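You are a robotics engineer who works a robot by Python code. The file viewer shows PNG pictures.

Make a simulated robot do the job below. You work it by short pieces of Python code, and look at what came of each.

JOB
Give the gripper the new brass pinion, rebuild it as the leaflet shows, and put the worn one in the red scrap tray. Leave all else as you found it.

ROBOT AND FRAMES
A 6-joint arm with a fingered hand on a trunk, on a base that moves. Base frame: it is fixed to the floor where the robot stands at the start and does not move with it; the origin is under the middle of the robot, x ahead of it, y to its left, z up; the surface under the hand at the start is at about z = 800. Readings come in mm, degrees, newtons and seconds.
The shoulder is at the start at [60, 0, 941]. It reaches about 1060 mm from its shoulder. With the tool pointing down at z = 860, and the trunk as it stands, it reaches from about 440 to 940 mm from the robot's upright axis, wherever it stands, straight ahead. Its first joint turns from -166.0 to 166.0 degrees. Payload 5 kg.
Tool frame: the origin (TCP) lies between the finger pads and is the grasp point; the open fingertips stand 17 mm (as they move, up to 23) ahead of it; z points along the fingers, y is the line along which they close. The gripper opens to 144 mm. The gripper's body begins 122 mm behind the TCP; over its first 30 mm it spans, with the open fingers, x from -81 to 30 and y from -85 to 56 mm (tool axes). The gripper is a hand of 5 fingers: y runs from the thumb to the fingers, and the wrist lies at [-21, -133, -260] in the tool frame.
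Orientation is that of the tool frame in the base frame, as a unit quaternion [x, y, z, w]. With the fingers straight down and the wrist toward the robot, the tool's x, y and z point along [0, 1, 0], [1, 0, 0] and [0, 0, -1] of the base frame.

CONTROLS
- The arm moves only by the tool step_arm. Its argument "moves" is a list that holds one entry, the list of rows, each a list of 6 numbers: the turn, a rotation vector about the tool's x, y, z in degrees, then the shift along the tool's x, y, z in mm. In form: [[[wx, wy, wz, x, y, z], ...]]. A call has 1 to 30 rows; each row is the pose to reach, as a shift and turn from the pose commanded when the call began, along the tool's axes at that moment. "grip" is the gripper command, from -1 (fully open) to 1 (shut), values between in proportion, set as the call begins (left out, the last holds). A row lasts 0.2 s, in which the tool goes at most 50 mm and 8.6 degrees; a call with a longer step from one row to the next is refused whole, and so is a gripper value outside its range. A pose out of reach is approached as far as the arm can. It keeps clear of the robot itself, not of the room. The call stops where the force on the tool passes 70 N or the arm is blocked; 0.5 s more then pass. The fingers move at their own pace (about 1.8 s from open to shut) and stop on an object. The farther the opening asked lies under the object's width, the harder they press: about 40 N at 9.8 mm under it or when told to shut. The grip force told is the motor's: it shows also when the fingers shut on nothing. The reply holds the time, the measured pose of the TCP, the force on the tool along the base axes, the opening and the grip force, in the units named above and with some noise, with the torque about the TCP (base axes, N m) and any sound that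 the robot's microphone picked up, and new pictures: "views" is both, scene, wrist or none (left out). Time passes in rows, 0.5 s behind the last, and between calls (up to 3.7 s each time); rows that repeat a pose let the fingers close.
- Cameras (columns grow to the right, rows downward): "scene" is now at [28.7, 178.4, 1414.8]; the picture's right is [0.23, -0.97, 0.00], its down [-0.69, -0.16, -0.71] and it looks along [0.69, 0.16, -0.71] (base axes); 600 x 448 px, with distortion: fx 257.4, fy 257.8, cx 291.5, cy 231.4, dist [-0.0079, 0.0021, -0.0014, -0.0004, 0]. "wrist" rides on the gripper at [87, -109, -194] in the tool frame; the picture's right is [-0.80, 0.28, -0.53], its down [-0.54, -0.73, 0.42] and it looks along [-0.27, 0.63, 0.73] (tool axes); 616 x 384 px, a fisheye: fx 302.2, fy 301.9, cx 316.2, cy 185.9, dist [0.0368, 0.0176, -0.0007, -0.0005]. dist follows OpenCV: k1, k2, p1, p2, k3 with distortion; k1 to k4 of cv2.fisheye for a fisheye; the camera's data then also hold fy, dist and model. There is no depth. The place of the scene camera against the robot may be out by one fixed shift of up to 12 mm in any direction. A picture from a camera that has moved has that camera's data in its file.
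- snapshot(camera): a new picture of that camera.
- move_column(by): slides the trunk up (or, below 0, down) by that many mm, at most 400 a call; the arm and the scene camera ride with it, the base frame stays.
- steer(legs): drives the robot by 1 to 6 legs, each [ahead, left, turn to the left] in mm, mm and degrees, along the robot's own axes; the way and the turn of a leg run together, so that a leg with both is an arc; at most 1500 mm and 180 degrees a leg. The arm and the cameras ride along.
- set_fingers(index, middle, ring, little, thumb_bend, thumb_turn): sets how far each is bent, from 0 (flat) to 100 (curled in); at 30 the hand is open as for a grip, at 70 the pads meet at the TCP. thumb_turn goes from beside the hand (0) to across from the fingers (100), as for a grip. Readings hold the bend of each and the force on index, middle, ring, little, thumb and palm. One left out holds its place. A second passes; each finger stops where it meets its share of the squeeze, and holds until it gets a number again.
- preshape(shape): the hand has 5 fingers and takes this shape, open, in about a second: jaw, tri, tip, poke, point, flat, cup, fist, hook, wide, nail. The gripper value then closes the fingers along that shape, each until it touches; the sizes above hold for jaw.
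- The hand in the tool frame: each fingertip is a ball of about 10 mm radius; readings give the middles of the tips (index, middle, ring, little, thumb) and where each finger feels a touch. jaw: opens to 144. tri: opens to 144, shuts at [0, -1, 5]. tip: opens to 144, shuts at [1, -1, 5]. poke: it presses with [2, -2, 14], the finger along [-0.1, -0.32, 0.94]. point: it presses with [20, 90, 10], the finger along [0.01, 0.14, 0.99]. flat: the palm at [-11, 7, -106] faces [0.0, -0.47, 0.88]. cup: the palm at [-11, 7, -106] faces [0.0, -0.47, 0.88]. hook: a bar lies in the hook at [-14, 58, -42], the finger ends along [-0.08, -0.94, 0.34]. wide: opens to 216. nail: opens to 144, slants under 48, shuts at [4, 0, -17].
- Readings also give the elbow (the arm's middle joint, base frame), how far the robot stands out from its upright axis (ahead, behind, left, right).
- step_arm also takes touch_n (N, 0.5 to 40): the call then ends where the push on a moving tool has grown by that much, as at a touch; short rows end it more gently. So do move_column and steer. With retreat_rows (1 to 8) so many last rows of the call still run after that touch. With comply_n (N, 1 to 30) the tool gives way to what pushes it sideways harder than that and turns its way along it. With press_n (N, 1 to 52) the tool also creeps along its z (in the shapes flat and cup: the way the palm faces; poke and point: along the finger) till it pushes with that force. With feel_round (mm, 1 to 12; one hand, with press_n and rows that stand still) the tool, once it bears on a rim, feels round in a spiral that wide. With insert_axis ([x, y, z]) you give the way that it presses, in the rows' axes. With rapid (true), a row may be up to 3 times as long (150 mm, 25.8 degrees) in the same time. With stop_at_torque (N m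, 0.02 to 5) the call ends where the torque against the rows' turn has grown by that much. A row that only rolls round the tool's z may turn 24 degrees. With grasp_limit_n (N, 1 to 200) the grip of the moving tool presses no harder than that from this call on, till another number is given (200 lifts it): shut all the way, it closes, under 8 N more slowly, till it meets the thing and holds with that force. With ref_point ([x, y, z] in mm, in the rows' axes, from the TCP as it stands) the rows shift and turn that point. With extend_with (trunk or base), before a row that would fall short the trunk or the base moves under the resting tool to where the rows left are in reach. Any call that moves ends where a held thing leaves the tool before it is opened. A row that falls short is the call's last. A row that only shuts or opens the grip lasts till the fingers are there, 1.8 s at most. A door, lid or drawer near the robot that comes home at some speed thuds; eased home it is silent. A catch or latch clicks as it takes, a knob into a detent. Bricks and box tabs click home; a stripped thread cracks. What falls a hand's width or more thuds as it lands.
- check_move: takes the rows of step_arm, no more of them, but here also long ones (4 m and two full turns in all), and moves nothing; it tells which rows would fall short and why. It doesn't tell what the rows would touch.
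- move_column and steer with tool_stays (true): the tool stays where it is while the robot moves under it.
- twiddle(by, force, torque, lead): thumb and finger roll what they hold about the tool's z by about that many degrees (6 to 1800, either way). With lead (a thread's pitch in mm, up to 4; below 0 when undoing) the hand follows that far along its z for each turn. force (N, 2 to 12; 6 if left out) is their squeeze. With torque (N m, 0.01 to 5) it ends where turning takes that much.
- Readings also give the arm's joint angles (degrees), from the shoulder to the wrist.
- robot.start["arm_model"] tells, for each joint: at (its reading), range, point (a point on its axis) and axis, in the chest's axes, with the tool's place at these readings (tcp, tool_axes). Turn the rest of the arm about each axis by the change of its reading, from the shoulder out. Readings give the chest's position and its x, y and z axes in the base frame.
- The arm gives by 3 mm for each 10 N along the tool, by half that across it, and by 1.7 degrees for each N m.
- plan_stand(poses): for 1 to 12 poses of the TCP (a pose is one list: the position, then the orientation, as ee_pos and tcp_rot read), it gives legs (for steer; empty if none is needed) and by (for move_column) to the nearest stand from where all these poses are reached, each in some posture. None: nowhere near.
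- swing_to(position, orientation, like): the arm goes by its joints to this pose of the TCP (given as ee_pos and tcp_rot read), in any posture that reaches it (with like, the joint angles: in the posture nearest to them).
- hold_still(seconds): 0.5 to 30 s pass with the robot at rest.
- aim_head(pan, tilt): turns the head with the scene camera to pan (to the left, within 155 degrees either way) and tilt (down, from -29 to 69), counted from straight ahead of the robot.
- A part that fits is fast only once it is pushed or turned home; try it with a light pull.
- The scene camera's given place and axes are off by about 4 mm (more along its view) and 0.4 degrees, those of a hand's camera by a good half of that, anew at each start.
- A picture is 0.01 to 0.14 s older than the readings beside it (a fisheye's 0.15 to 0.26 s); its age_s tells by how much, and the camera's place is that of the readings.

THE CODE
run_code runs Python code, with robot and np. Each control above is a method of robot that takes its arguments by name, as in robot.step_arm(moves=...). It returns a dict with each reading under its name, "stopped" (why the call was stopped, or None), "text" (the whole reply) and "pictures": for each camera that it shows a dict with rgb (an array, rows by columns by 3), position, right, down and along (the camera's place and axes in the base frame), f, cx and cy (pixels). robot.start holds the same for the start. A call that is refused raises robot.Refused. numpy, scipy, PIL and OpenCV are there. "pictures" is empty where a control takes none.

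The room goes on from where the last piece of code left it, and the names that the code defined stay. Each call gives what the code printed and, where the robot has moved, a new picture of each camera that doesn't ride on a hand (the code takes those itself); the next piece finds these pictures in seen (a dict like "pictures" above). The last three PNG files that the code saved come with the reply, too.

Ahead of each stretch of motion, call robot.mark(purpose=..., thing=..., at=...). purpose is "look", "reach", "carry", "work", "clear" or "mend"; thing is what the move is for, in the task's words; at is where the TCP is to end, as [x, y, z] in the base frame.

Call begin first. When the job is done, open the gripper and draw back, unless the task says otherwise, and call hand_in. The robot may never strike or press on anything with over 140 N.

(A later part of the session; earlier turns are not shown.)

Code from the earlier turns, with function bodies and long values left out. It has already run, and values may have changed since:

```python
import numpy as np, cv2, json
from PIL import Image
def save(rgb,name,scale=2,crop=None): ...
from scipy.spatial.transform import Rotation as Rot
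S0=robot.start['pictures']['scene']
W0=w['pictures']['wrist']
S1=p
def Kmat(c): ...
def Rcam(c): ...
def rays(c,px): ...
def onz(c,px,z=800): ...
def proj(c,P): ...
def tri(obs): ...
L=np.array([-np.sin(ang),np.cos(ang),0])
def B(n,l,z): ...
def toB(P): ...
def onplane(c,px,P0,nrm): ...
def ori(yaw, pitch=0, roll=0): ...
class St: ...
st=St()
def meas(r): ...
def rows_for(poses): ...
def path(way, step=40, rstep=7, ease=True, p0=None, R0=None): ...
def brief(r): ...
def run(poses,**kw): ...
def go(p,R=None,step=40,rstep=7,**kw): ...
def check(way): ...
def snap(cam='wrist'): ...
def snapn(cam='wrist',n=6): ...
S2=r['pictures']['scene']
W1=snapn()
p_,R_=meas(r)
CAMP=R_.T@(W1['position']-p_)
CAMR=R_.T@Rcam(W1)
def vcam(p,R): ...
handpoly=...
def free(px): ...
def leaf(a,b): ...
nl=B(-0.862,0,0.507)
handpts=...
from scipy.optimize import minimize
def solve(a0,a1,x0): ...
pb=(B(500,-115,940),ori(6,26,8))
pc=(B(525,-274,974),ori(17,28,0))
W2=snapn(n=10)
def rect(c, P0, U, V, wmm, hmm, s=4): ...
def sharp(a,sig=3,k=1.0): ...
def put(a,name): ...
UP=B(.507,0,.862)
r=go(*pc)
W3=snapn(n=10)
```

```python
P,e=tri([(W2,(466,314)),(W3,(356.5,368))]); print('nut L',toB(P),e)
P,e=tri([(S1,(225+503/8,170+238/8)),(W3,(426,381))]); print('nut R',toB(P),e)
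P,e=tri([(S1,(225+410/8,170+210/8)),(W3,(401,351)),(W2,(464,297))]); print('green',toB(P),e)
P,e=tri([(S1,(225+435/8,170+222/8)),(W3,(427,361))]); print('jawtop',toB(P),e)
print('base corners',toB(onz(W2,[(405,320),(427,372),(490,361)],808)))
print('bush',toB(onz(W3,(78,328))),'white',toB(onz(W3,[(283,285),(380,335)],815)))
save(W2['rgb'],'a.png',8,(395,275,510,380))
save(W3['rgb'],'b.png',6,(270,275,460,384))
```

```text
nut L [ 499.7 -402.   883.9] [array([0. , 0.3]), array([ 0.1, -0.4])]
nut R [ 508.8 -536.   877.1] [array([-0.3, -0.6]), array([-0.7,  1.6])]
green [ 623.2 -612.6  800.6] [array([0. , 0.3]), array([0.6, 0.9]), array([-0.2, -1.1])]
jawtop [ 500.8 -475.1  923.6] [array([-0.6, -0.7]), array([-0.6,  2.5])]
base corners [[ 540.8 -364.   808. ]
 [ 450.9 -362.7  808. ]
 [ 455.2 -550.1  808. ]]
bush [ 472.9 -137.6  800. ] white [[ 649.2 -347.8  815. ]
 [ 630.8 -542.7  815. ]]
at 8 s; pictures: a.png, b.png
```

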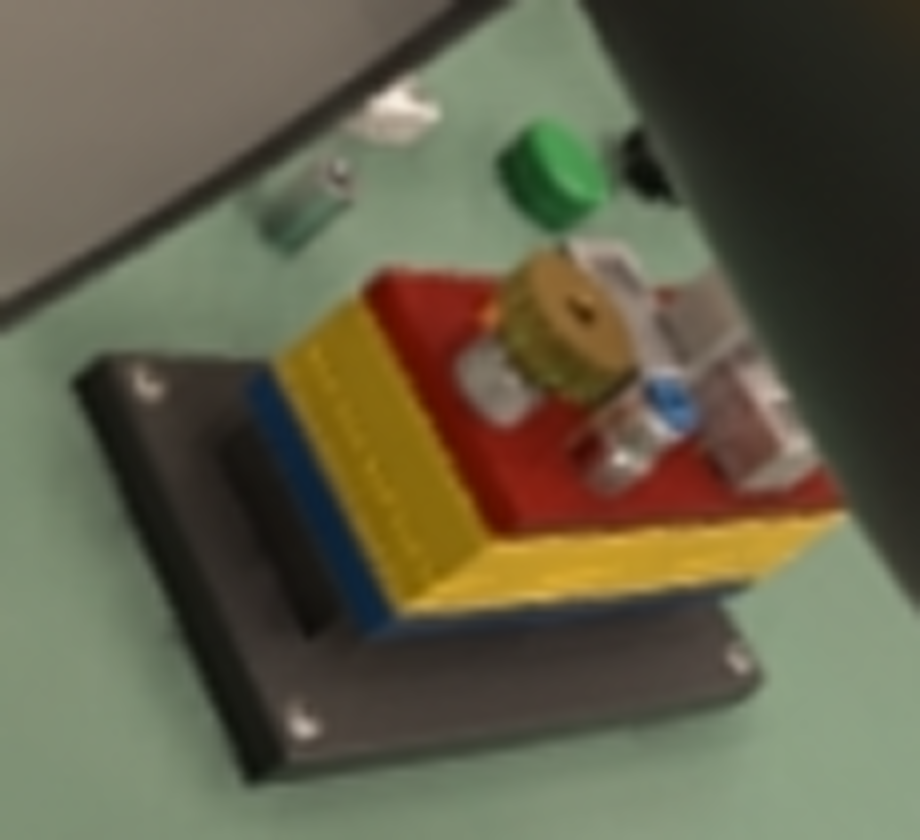

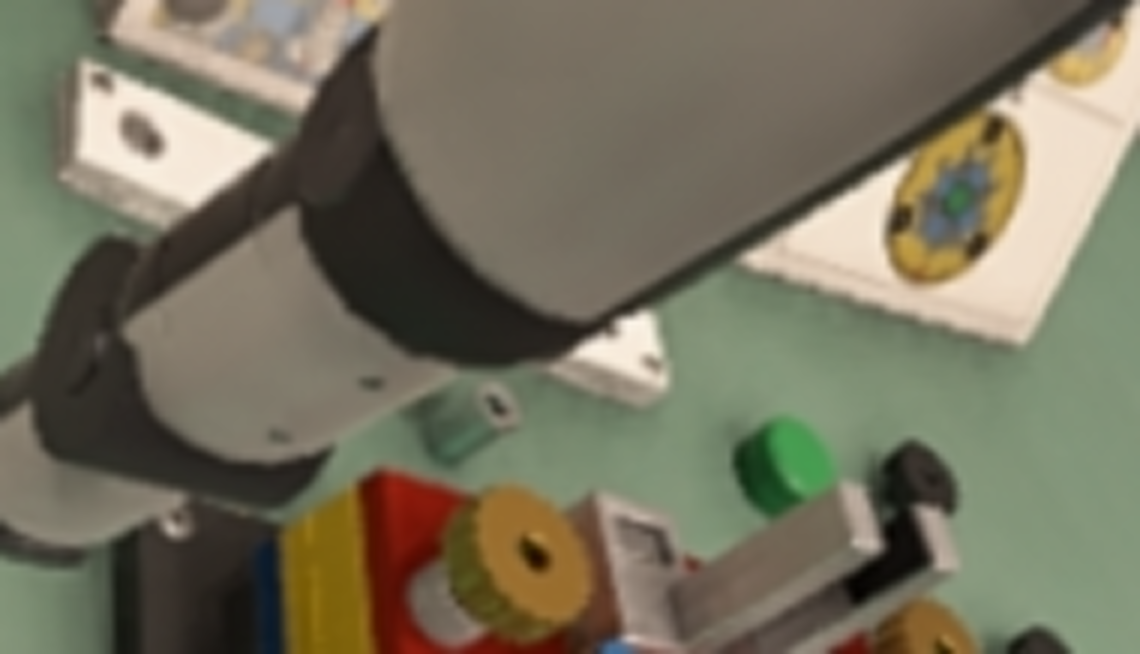

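```python
pd=(B(475,-545,975),ori(20,0,0))
way=[(B(505,-370,995),ori(18,17,0)),pd]
check(way)
robot.mark(purpose="reach", thing="the gripper's jaws", at=list(map(float,pd[0])))
r=run(path(way))
W4=snapn(n=10)
r=robot.aim_head(pan=-8,tilt=45)
S4=snapn('scene',6)
save(W4['rgb'],'w4.png',2); save(S4['rgb'],'s4.png',2)
```

```text
every row is in reach
fingertips at the last pose, as now bent (base frame): [[705.0, -316.0, 972.0], [714.0, -339.0, 971.0], [723.0, -360.0, 977.0], [728.0, -382.0, 1004.0], [554.0, -380.0, 974.0]]
t 11.4 pos [ 632.4 -353.8  978.8] bench [ 473.3 -548.8  978.8] F [0.6, 0.4, 0.7] T [-0.01, -0.04, 0.0] open 143.9 gf 0.1 stopped None
    ["joints allow a turn about the tool's z of: [150.0, -90.0]"]
at 13 s; pictures: scene, w4.png, s4.png
```

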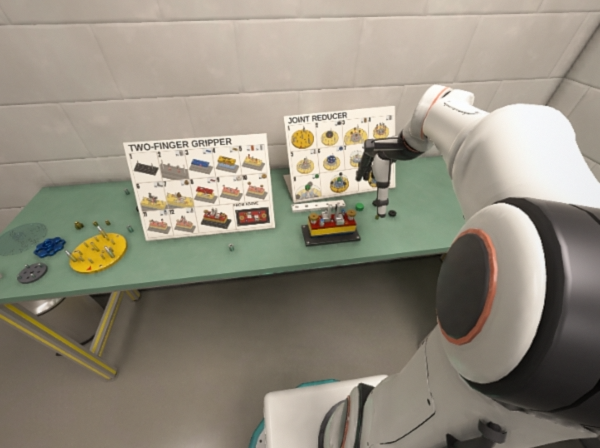

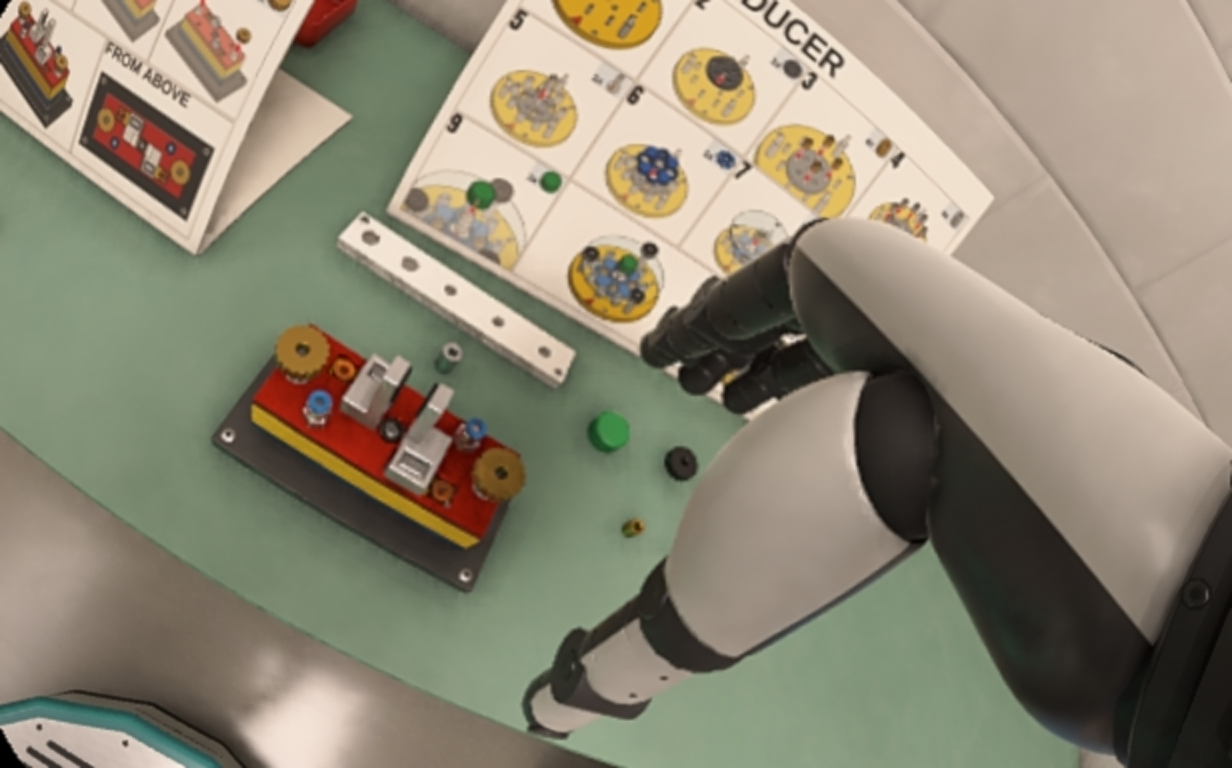

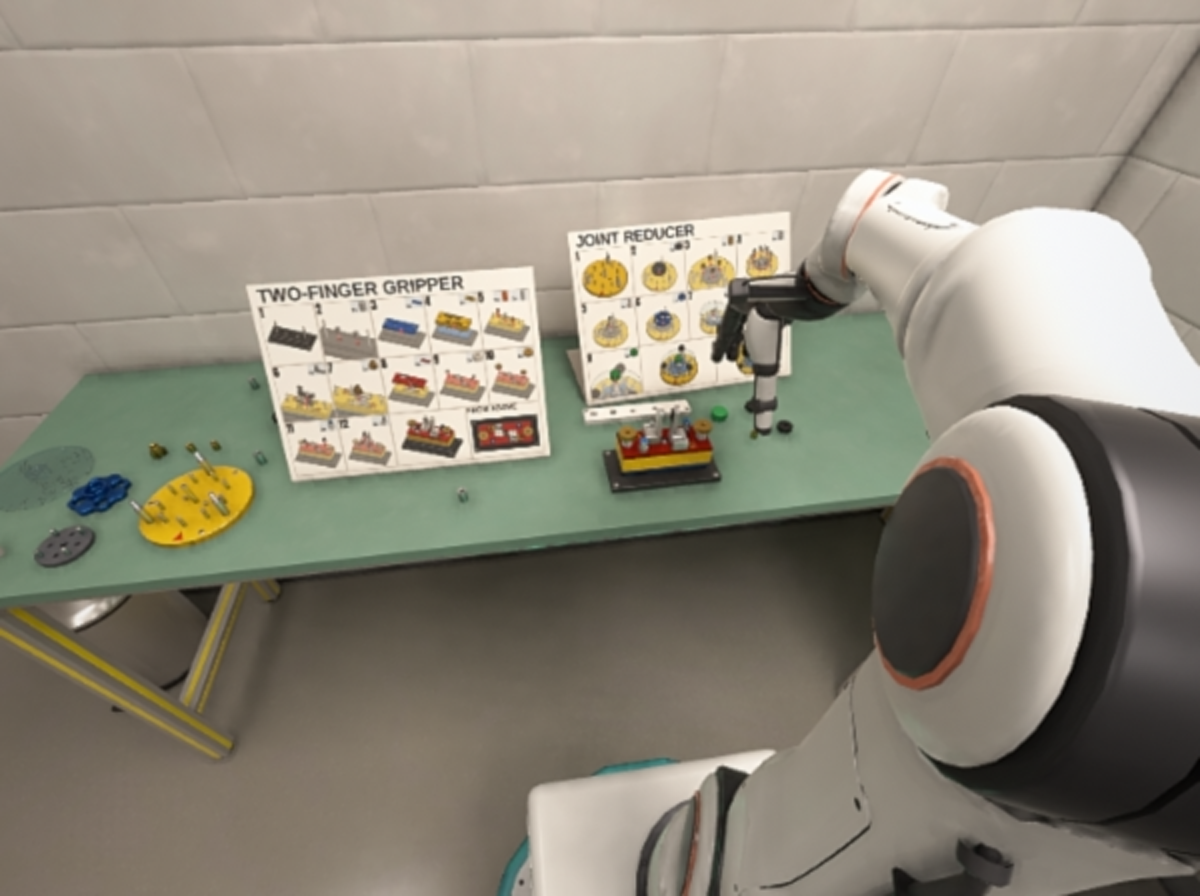

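```python
def zoom(c,name,crop,scale=8,grid=10,k=0.8):
    a=np.asarray(c['rgb'],np.float32)[crop[1]:crop[3],crop[0]:crop[2]]
    a=cv2.resize(a,None,fx=scale,fy=scale,interpolation=cv2.INTER_LANCZOS4); a=sharp(a,scale*1.0,k).astype(np.uint8).copy()
    if grid:
        for x in range((crop[0]//grid+1)*grid,crop[2],grid):
            X=int((x-crop[0]+0.5)*scale); cv2.line(a,(X,0),(X,8),(255,255,255),1); cv2.putText(a,str(x),(X-12,20),0,0.4,(255,255,255),1)
        for y in range((crop[1]//grid+1)*grid,crop[3],grid):
            Y=int((y-crop[1]+0.5)*scale); cv2.line(a,(0,Y),(8,Y),(255,255,255),1); cv2.putText(a,str(y),(10,Y+4),0,0.4,(255,255,255),1)
    if name: put(a,name)
    return a
def unz(crop,scale,X,Y): return (crop[0]+(X+0.5)/scale-0.5,crop[1]+(Y+0.5)/scale-0.5)
zoom(W4,'a.png',(100,150,275,300),8)
zoom(W0,'b.png',(100,130,200,190),10)
zoom(S4,'c.png',(280,190,410,255),10)
print('tray',toB(onz(W4,[(152,23),(175,5)],800)),'stand',toB(onz(W4,[(176,58),(99,126)],800)))
```

```text
tray [[ 784.8 -182.5  800. ]
 [ 869.9 -171.   800. ]] stand [[ 743.2 -274.1  800. ]
 [ 553.9 -276.3  800. ]]
at 13 s; pictures: a.png, b.png, c.png
```

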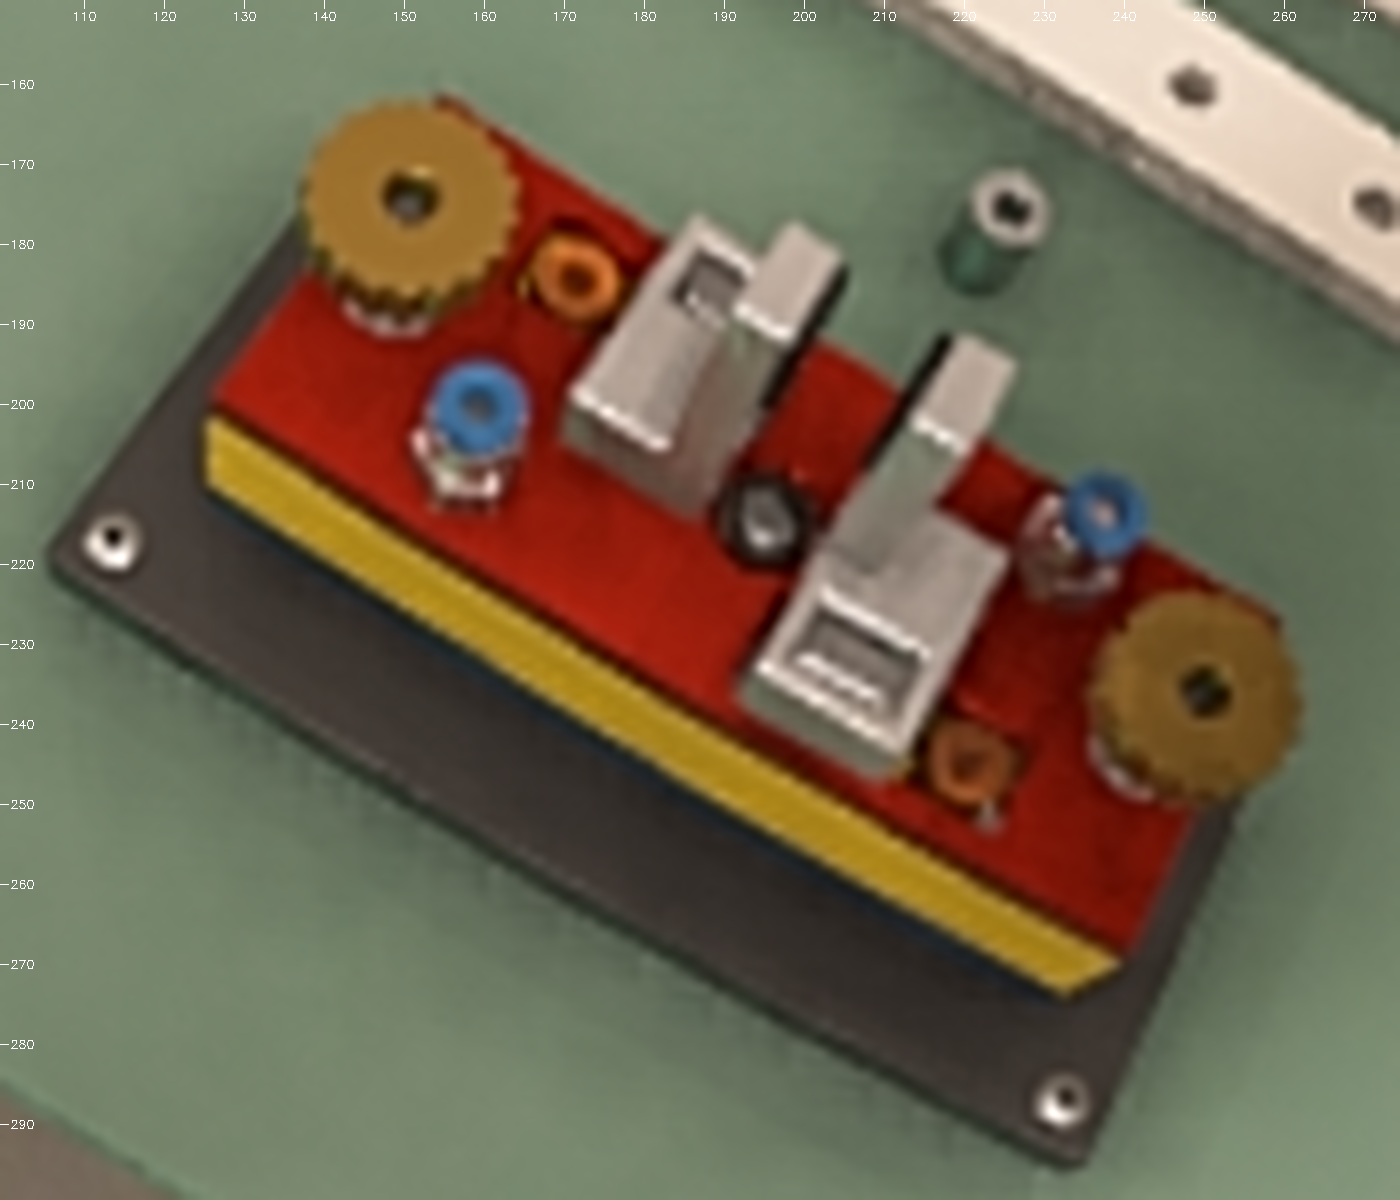

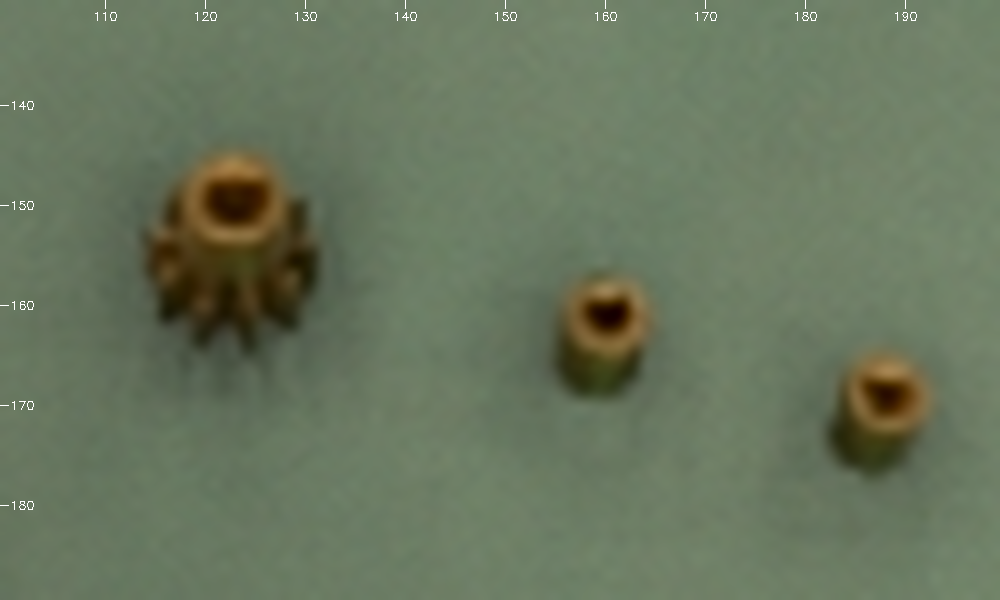

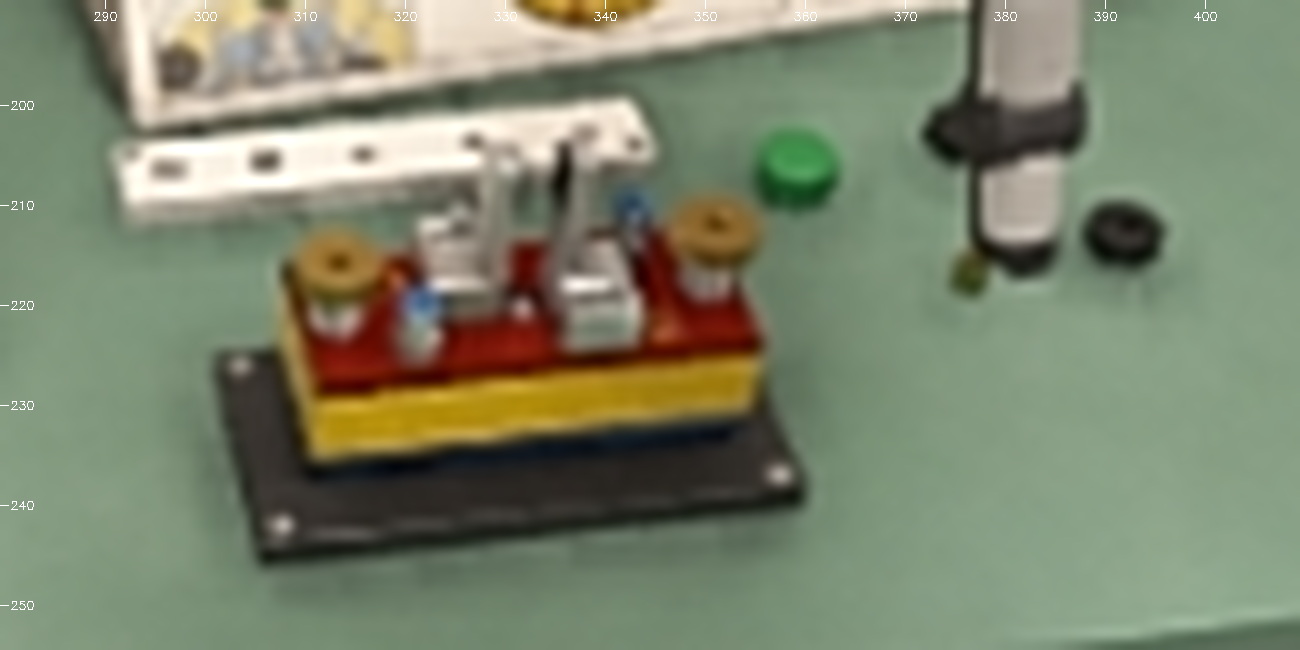

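```python
u4=lambda X,Y:(W4,unz((100,150),8,X,Y)); u3=lambda X,Y:(W3,unz((270,275),6,X,Y)); u2=lambda X,Y:(W2,unz((395,275),8,X,Y)); us=lambda X,Y:(S4,unz((280,190),10,X,Y))
F={'nutL':[u4(411,198),u3(534,552),u2(582,312)],'nutR':[u4(1205,692),us(715,224)],'nutLs':[u4(411,198),us(338,262)],
'fitL':[u4(479,406),u2(672,402)],'jawL top':[u4(790,279),u3(860,518)],'jawR top':[u4(963,393),u3(936,540)],
'covBL':[u4(440,95),u3(385,472),u2(392,270)],'covFL':[u4(212,393),u2(520,520)],'scrFL':[u4(113,541),u2(302,722)],'scrFR':[u4(1063,1101),u2(738,660)],
'jawL BLcorner':[u4(695,215),u3(597,492),u2(565,243)],'bush':[u4(1010,207),u3(497,406),u2(340,175)],'yelFLbottom':[u4(208,482),u2(400,612)],'yelFLtop':[u4(208,420),u2(497,538)]}
for k,o in F.items():
    P,e=tri(o); print(k,toB(P),e)
for k,(X,Y) in dict(BL=(440,95),FL=(212,393),FR=(1130,948),BR=(1282,617)).items(): print(k,toB(onz(*u4(X,Y),858)))
```

```text
nutL [ 497.7 -398.5  888.9] [array([0.2, 0.4]), array([-1., -0.]), array([ 0.6, -0.4])]
nutR [ 497.5 -515.7  894.2] [array([-0.6, -0.8]), array([0.3, 0.1])]
nutLs [ 498.2 -397.5  890.7] [array([-0.3, -1.3]), array([0.3, 0.3])]
fitL [ 481.4 -420.1  884.2] [array([-0.1,  0.3]), array([-0.1, -0.2])]
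jawL top [ 497.6 -446.3  925.9] [array([-0.3,  0.8]), array([ 0. , -0.7])]
jawR top [ 497.8 -469.8  925.4] [array([-0.2,  0.6]), array([-0. , -0.5])]
covBL [ 524.1 -387.3  865.1] [array([0.1, 0.6]), array([-0.8, -0.4]), array([ 0.5, -0.2])]
covFL [ 470.5 -387.4  863.3] [array([-0.2,  0.4]), array([-0.1, -0.3])]
scrFL [ 460.3 -376.3  811.6] [array([-0.2,  0.5]), array([-0.1, -0.4])]
scrFR [ 463.2 -540.7  811. ] [array([-0.1,  0.4]), array([-0.1, -0.2])]
jawL BLcorner [ 523.2 -428.3  879.4] [array([0.2, 0.5]), array([-1.2,  0. ]), array([ 0.7, -0.4])]
bush [ 588.1 -463.9  822.7] [array([0.1, 0.4]), array([-0.7, -0.5]), array([0.5, 0.1])]
yelFLbottom [ 469.9 -387.3  833. ] [array([-0.1,  0.1]), array([-0. , -0.1])]
yelFLtop [ 469.9 -387.5  857.3] [array([ 0.1, -0.2]), array([0. , 0.2])]
BL [ 528.3 -385.1  858. ]
FL [ 472.7 -386.   858. ]
FR [ 474.6 -529.8  858. ]
BR [ 531.3 -529.2  858. ]
at 13 s; pictures: none, as the robot has not moved
```

```python
AM=robot.start['arm_model']
q0=np.array(AM['at']); AP=np.array(AM['point']); AA=np.array(AM['axis']); RNG=np.array(AM['range'])
def fk(q):
    R=np.eye(3); t=np.zeros(3); pts=[]
    for i in range(7):
        pts.append(R@AP[i]+t)
        if i==2: continue
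        a=AA[i]/np.linalg.norm(AA[i]); Ri=Rot.from_rotvec(a*np.radians(q[i]-q0[i])).as_matrix()
        t=R@(AP[i]-Ri@AP[i])+t; R=R@Ri
    return R@np.array(AM['tcp'])+t, R@np.array(AM['tool_axes']).T, np.array(pts)
from scipy.optimize import least_squares
def ik(p,R,stand,qi):
    # stand: n,l,heading(base frame),chest z
    C=Rot.from_euler('z',stand[2],degrees=True).as_matrix(); o=B(stand[0],stand[1],stand[3])
    pt=C.T@(np.array(p)-o); Rt=C.T@R; idx=[0,1,3,4,5,6]
    def f(x):
        q=np.zeros(7); q[idx]=x; a,b,_=fk(q); return np.r_[a-pt,300*Rot.from_matrix(Rt.T@b).as_rotvec()]
    s=least_squares(f,np.clip(np.array(qi)[idx],RNG[idx,0]+.1,RNG[idx,1]-.1),bounds=(RNG[idx,0],RNG[idx,1])); q=np.zeros(7); q[idx]=s.x
    return q,np.linalg.norm(s.fun),toB(fk(q)[2]@C.T+o)
print(r['text'])
qn=np.array(r['joint angles']); print(fk(qn)[0], toB(r['chest position']))
cs=[snap() for i in range(5)]
with np.printoptions(precision=4):
    for c in cs: print(c['position'],c['along'],c['right'])
P,e=tri([(W0,(122.9,149.3)),(W1,(148.5,1)),(S4,(76.5,222.5))]); print('pinion top',toB(P),e)
print(toB(onz(W0,(122.9,149.3),822)),toB(onz(W0,(122.3,157.5),802)))
for stand in [(-106,-394,20.8,941),(-20,-150,0,941),(-60,-180,0,941)]:
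    print(stand)
    for nm,p,R in [('jaw',B(498,-446,920),ori(20)),('fit',B(481,-420,885),ori(-15)),('holder',B(640,-500,835),ori(-15)),('park',B(470,-290,820),ori(20)),('parkR',B(470,-620,820),ori(20)),('pin',B(623,379,825),ori(50)),('tray',B(830,-150,850),ori(110)),('tray2',B(830,-150,850),ori(20,-25))]:
        q,e,pts=ik(p,R,stand,qn); print('  ',nm,q,round(e,1),'elbow',pts[3],'wrist',pts[5])
```

```text
time_s: 12.7
ee_pos: [632.5, -353.8, 978.8]
tcp_rot: [0.574, 0.819, -0.002, 0.0]
contact_force: [0.1, -0.5, 0.5]
torque: [-0.01, -0.01, -0.03]
opening: 143.9
grip_force: 0.0
shape: jaw
bend: [30.0, 30.0, 30.0, 30.0, 30.0, 97.0]
finger forces: [0.0, 0.1, 0.1, 0.0, 0.0, 0.1]
fingertips: [[8.9, 81.0, 5.6], [-15.8, 81.9, 5.8], [-38.8, 82.6, -0.5], [-60.9, 79.3, -26.9], [-0.8, -82.5, 2.3]]
joint angles: [24.6, -3.6, 0.0, 107.0, 7.0, 51.3, -48.2]
elbow: [110.7, -387.2, 1296.2]
trunk travel left (down, up): [-350.0, 240.0]
robot x, y, heading: [35.0, -406.6, 20.7]
stands out: [688.0, 319.0, 319.0, 319.0]
chest position: [34.5, -408.4, 940.4]
chest axes: [[0.9364, 0.351, -0.0006], [-0.351, 0.9364, 0.0], [0.0006, 0.0002, 1.0]]
head pan, tilt: [-8.0, 45.0]
[ 579.2 -158.6   38.2] [-107.3 -395.6  940.4]
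[ 501.4 -308.5 1172.1] [ 0.6789 -0.0394 -0.7332] [ 0.5393 -0.6509  0.5343]
[ 501.4 -308.5 1172.1] [ 0.6789 -0.0394 -0.7332] [ 0.5393 -0.6509  0.5343]
[ 501.4 -308.5 1172.1] [ 0.6789 -0.0394 -0.7332] [ 0.5393 -0.6509  0.5343]
[ 501.4 -308.5 1172.1] [ 0.6789 -0.0394 -0.7332] [ 0.5393 -0.6509  0.5343]
[ 501.4 -308.5 1172.1] [ 0.6789 -0.0394 -0.7332] [ 0.5393 -0.6509  0.5343]
pinion top [639.6 385.2 820. ] [array([ 0. , -0.3]), array([ 1.7, -1.4]), array([-0.3,  1.4])]
[637.9 384.7 822. ] [637.1 384.9 802. ]
(-106, -394, 20.8, 941)
   jaw [ 10.8  -2.8   0.  114.6   1.7  37.2 -27.2] 0.0 elbow [ -24.8 -398.5 1296.5] wrist [ 364.7 -467.3 1180.3]
   fit [ -3.9  -2.5   0.  119.5 -49.4  45.6  52.4] 0.0 elbow [ -22.6 -392.8 1296.3] wrist [ 359.6 -361.  1145.3]
   holder [  5.5  24.7   0.   92.3 -42.9  39.9  42.5] 0.0 elbow [ 136.4 -409.7 1246.3] wrist [ 518.6 -441.  1095.3]
   park [-11.5   0.2   0.  126.7 -29.5  21.2  27.5] 0.0 elbow [  -7.1 -386.2 1294.9] wrist [ 336.7 -311.3 1080.3]
   parkR [ 33.6   9.5   0.  115.5  33.1  33.9 -73.9] 0.0 elbow [  35.2 -447.2 1283.6] wrist [ 336.6 -641.3 1080.2]
   pin [-49.7  76.3   0.   11.8 -30.3  53.2  13. ] 100.0 elbow [ 178.3 -122.1  987.7] wrist [ 438.4  193.1 1041.4]
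   tray [  -6.1   72.9    0.    11.8   10.8   90.4 -110.3] 108.9 elbow [ 300.8 -352.2 1008.1] wrist [ 702.7 -303.4 1085.4]
   tray2 [-13.7  70.8   0.   11.8 -28.   85.2  -8.7] 106.0 elbow [ 289.7 -307.8 1020.6] wrist [ 678.9 -207.7 1112.6]
(-20, -150, 0, 941)
   jaw [ 21.9   1.1   0.  110.4  20.9  52.2 -75.6] 0.0 elbow [  69.9 -202.7 1294.1] wrist [ 364.6 -467.3 1180.2]
   fit [ 10.3  -7.6   0.  124.7 -14.3  30.3   1.9] 0.0 elbow [  28.6 -167.8 1297. ] wrist [ 359.6 -361.  1145.3]
   holder [  9.1  22.6   0.   95.3 -15.8  29.5   4.7] 0.0 elbow [ 185.8 -255.6 1252.8] wrist [ 518.6 -441.  1095.3]
   park [  4.9  -9.4   0.  136.5  32.5  27.1 -64.2] 0.0 elbow [  18.3 -163.9 1296.6] wrist [ 336.6 -311.3 1080.2]
   parkR [ 37.3  24.3   0.   95.1  28.6  55.5 -98.5] 0.0 elbow [ 133.3 -324.2 1247.6] wrist [ 336.6 -641.3 1080.2]
   pin [-64.   42.6   0.   65.5 -25.1  42.5  11.7] 0.0 elbow [ 228.8   14.6 1175.3] wrist [ 518.2  293.9 1085.3]
   tray [ -11.9   71.6    0.    11.8   -0.4  114.4 -131.4] 52.5 elbow [ 380.2 -220.6 1016.2] wrist [ 779.1 -277.5 1103.1]
   tray2 [-20.   69.1   0.   11.8 -31.  100.3 -30.6] 29.3 elbow [ 380.1 -171.6 1031.2] wrist [ 778.9 -171.6 1135.5]
(-60, -180, 0, 941)
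   jaw [ 15.7   3.1   0.  108.2  18.9  48.7 -67.4] 0.0 elbow [  42.6 -235.7 1292.4] wrist [ 364.6 -467.3 1180.2]
   fit [  3.6  -4.1   0.  121.1 -23.2  31.6  14.5] 0.0 elbow [   8.4 -207.5 1296.9] wrist [ 359.6 -361.  1145.3]
   holder [  4.6  26.    0.   90.4 -21.8  32.2  12.2] 0.0 elbow [ 168.3 -280.9 1242.2] wrist [ 518.6 -441.  1095.3]
   park [ -2.2  -5.1   0.  132.3  26.4  23.2 -51. ] 0.0 elbow [   2.9 -204.2 1297. ] wrist [ 336.7 -311.3 1080.2]
   parkR [ 32.2  24.1   0.   95.4  29.1  51.7 -92.9] 0.0 elbow [ 105.8 -344.  1248.2] wrist [ 336.6 -641.3 1080.2]
   pin [-63.5  54.    0.   46.  -25.2  51.7   5.5] 0.0 elbow [ 220.1   11.1 1117.7] wrist [ 518.2  293.9 1085.3]
   tray [ -14.2   72.     0.    11.8    3.4  107.1 -126.7] 77.9 elbow [ 342.4 -236.8 1013.8] wrist [ 743.8 -277.6 1097.9]
   tray2 [-22.1  69.7   0.   11.8 -28.9  94.5 -25.7] 57.5 elbow [ 340.7 -189.  1027.8] wrist [ 740.3 -174.6 1128. ]
at 13 s; pictures: none, as the robot has not moved
```

```python
robot.mark(purpose="reach", thing="the gripper's jaws", at=list(map(float,B(470,-496,979))))
r=robot.steer(legs=[[44,256,-20.7]]); brief(r); print(r['robot x, y, heading'],toB(r['chest position']))
W5j=snapn(n=8)
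r=robot.preshape(shape='tip'); print(r['text'])
st.p,st.R=meas(r); st.last=r
W5=snapn(n=8)
save(W5['rgb'],'w5.png',2)
S5=snapn('scene',4); zoom(S5,'s5.png',(250,100,480,290),5,20)
```

```text
t 14.6 pos [ 610.7 -309.3  977.3] bench [ 468.1 -499.5  977.3] F [-0.3, 0.0, 0.7] T [0.02, 0.01, -0.02] open 143.9 gf 0.1 stopped None
[29.9, -148.2, -0.4] [ -20.8 -151.9  939.6]
time_s: 15.5
ee_pos: [611.9, -309.8, 978.2]
tcp_rot: [0.714, 0.7, -0.001, 0.0]
contact_force: [0.4, 0.5, 0.0]
torque: [0.0, 0.01, -0.01]
opening: 136.1
grip_force: 0.1
shape: tip
bend: [31.0, 90.0, 93.0, 92.0, 31.0, 97.0]
finger forces: [0.0, 0.1, 0.0, 0.0, 0.0, 0.0]
fingertips: [[1.2, 81.2, 3.8], [-12.9, -6.6, -59.6], [-35.9, -8.5, -74.1], [-52.5, -13.0, -79.7], [-0.8, -82.5, 2.3]]
joint angles: [24.4, -3.7, 0.0, 107.1, 6.9, 51.2, -47.9]
elbow: [105.5, -154.1, 1296.7]
trunk travel left (down, up): [-350.0, 240.0]
robot x, y, heading: [29.8, -148.2, -0.3]
stands out: [674.0, 319.0, 319.0, 319.0]
chest position: [32.3, -149.5, 939.6]
chest axes: [[1.0, -0.0059, -0.0006], [0.0059, 1.0, 0.0], [0.0006, 0.0, 1.0]]
head pan, tilt: [-8.0, 45.0]
at 18 s; pictures: scene, w5.png, s5.png
```

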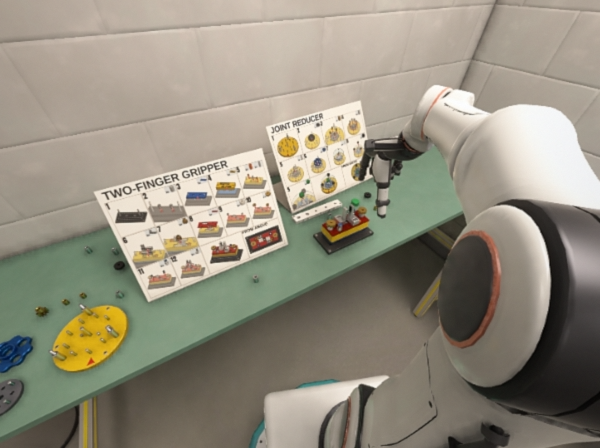

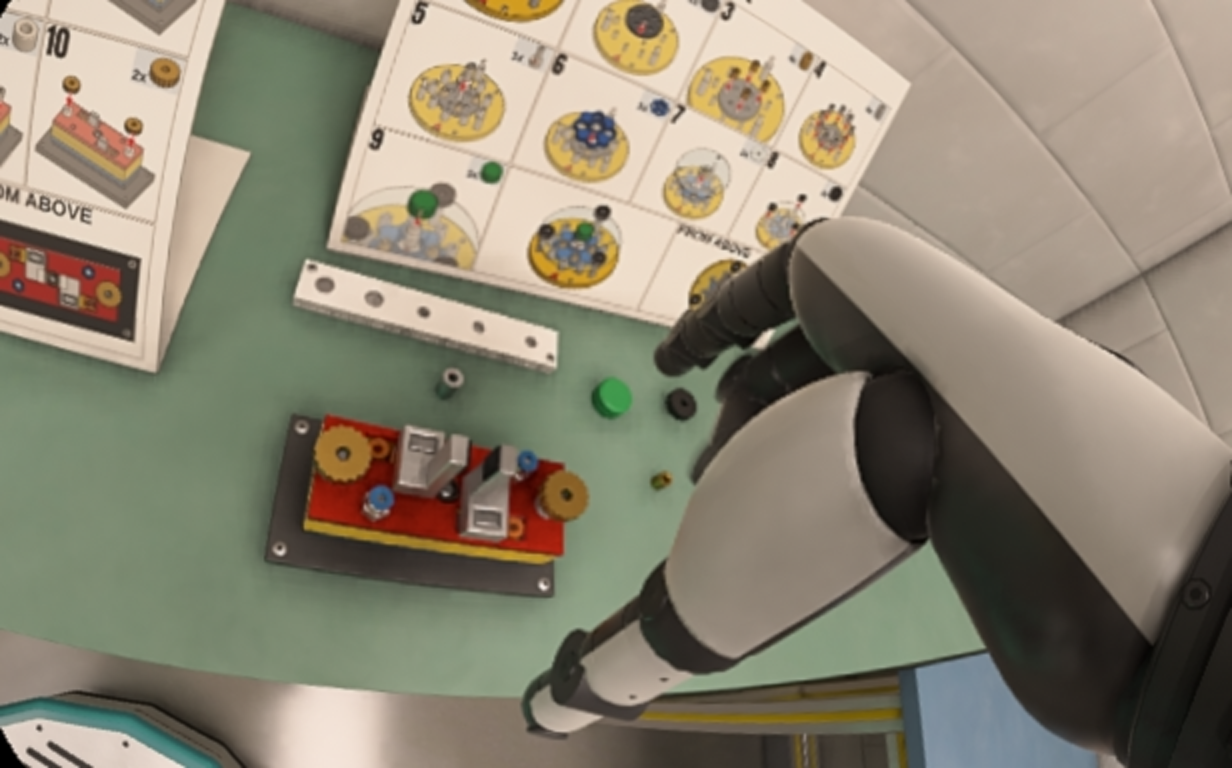

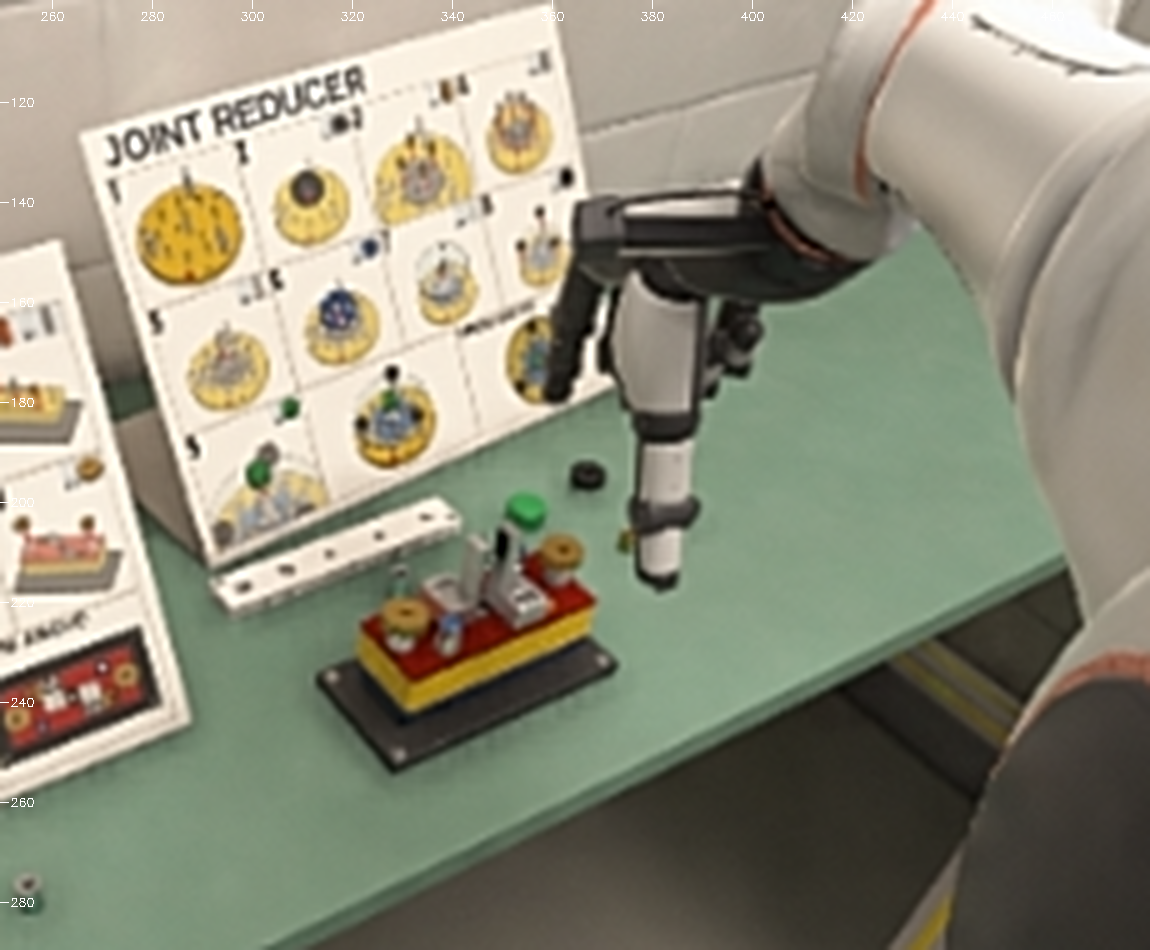

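```python
zoom(W5,'a.png',(125,175,300,305),8)
zoom(W5,'b.png',(140,120,290,195),8)
zoom(W4,'c.png',(160,100,295,200),8)
p_,R_=meas(r)
tips=np.array(r['fingertips']); print(proj(W5,p_+tips@R_.T), np.linalg.norm(p_+tips@R_.T-W5['position'],axis=1))
print((R_.T@(W5['position']-p_)), (R_.T@Rcam(W5)).round(4).tolist())
print(W5j['position'],W5['position'])
```

```text
[[336.  178.7]
 [376.6 244.6]
 [416.9 257. ]
 [439.  271.6]
 [277.5 353.2]] [286.9 195.9 198.7 204.2 216. ]
[  87.9 -108.7 -192.9] [[-0.7962, -0.5445, -0.2638], [0.287, -0.7237, 0.6276], [-0.5327, 0.4239, 0.7325]]
[ 504.9 -221.2 1170.7] [ 505.2 -219.5 1171.2]
at 18 s; pictures: a.png, b.png, c.png
```

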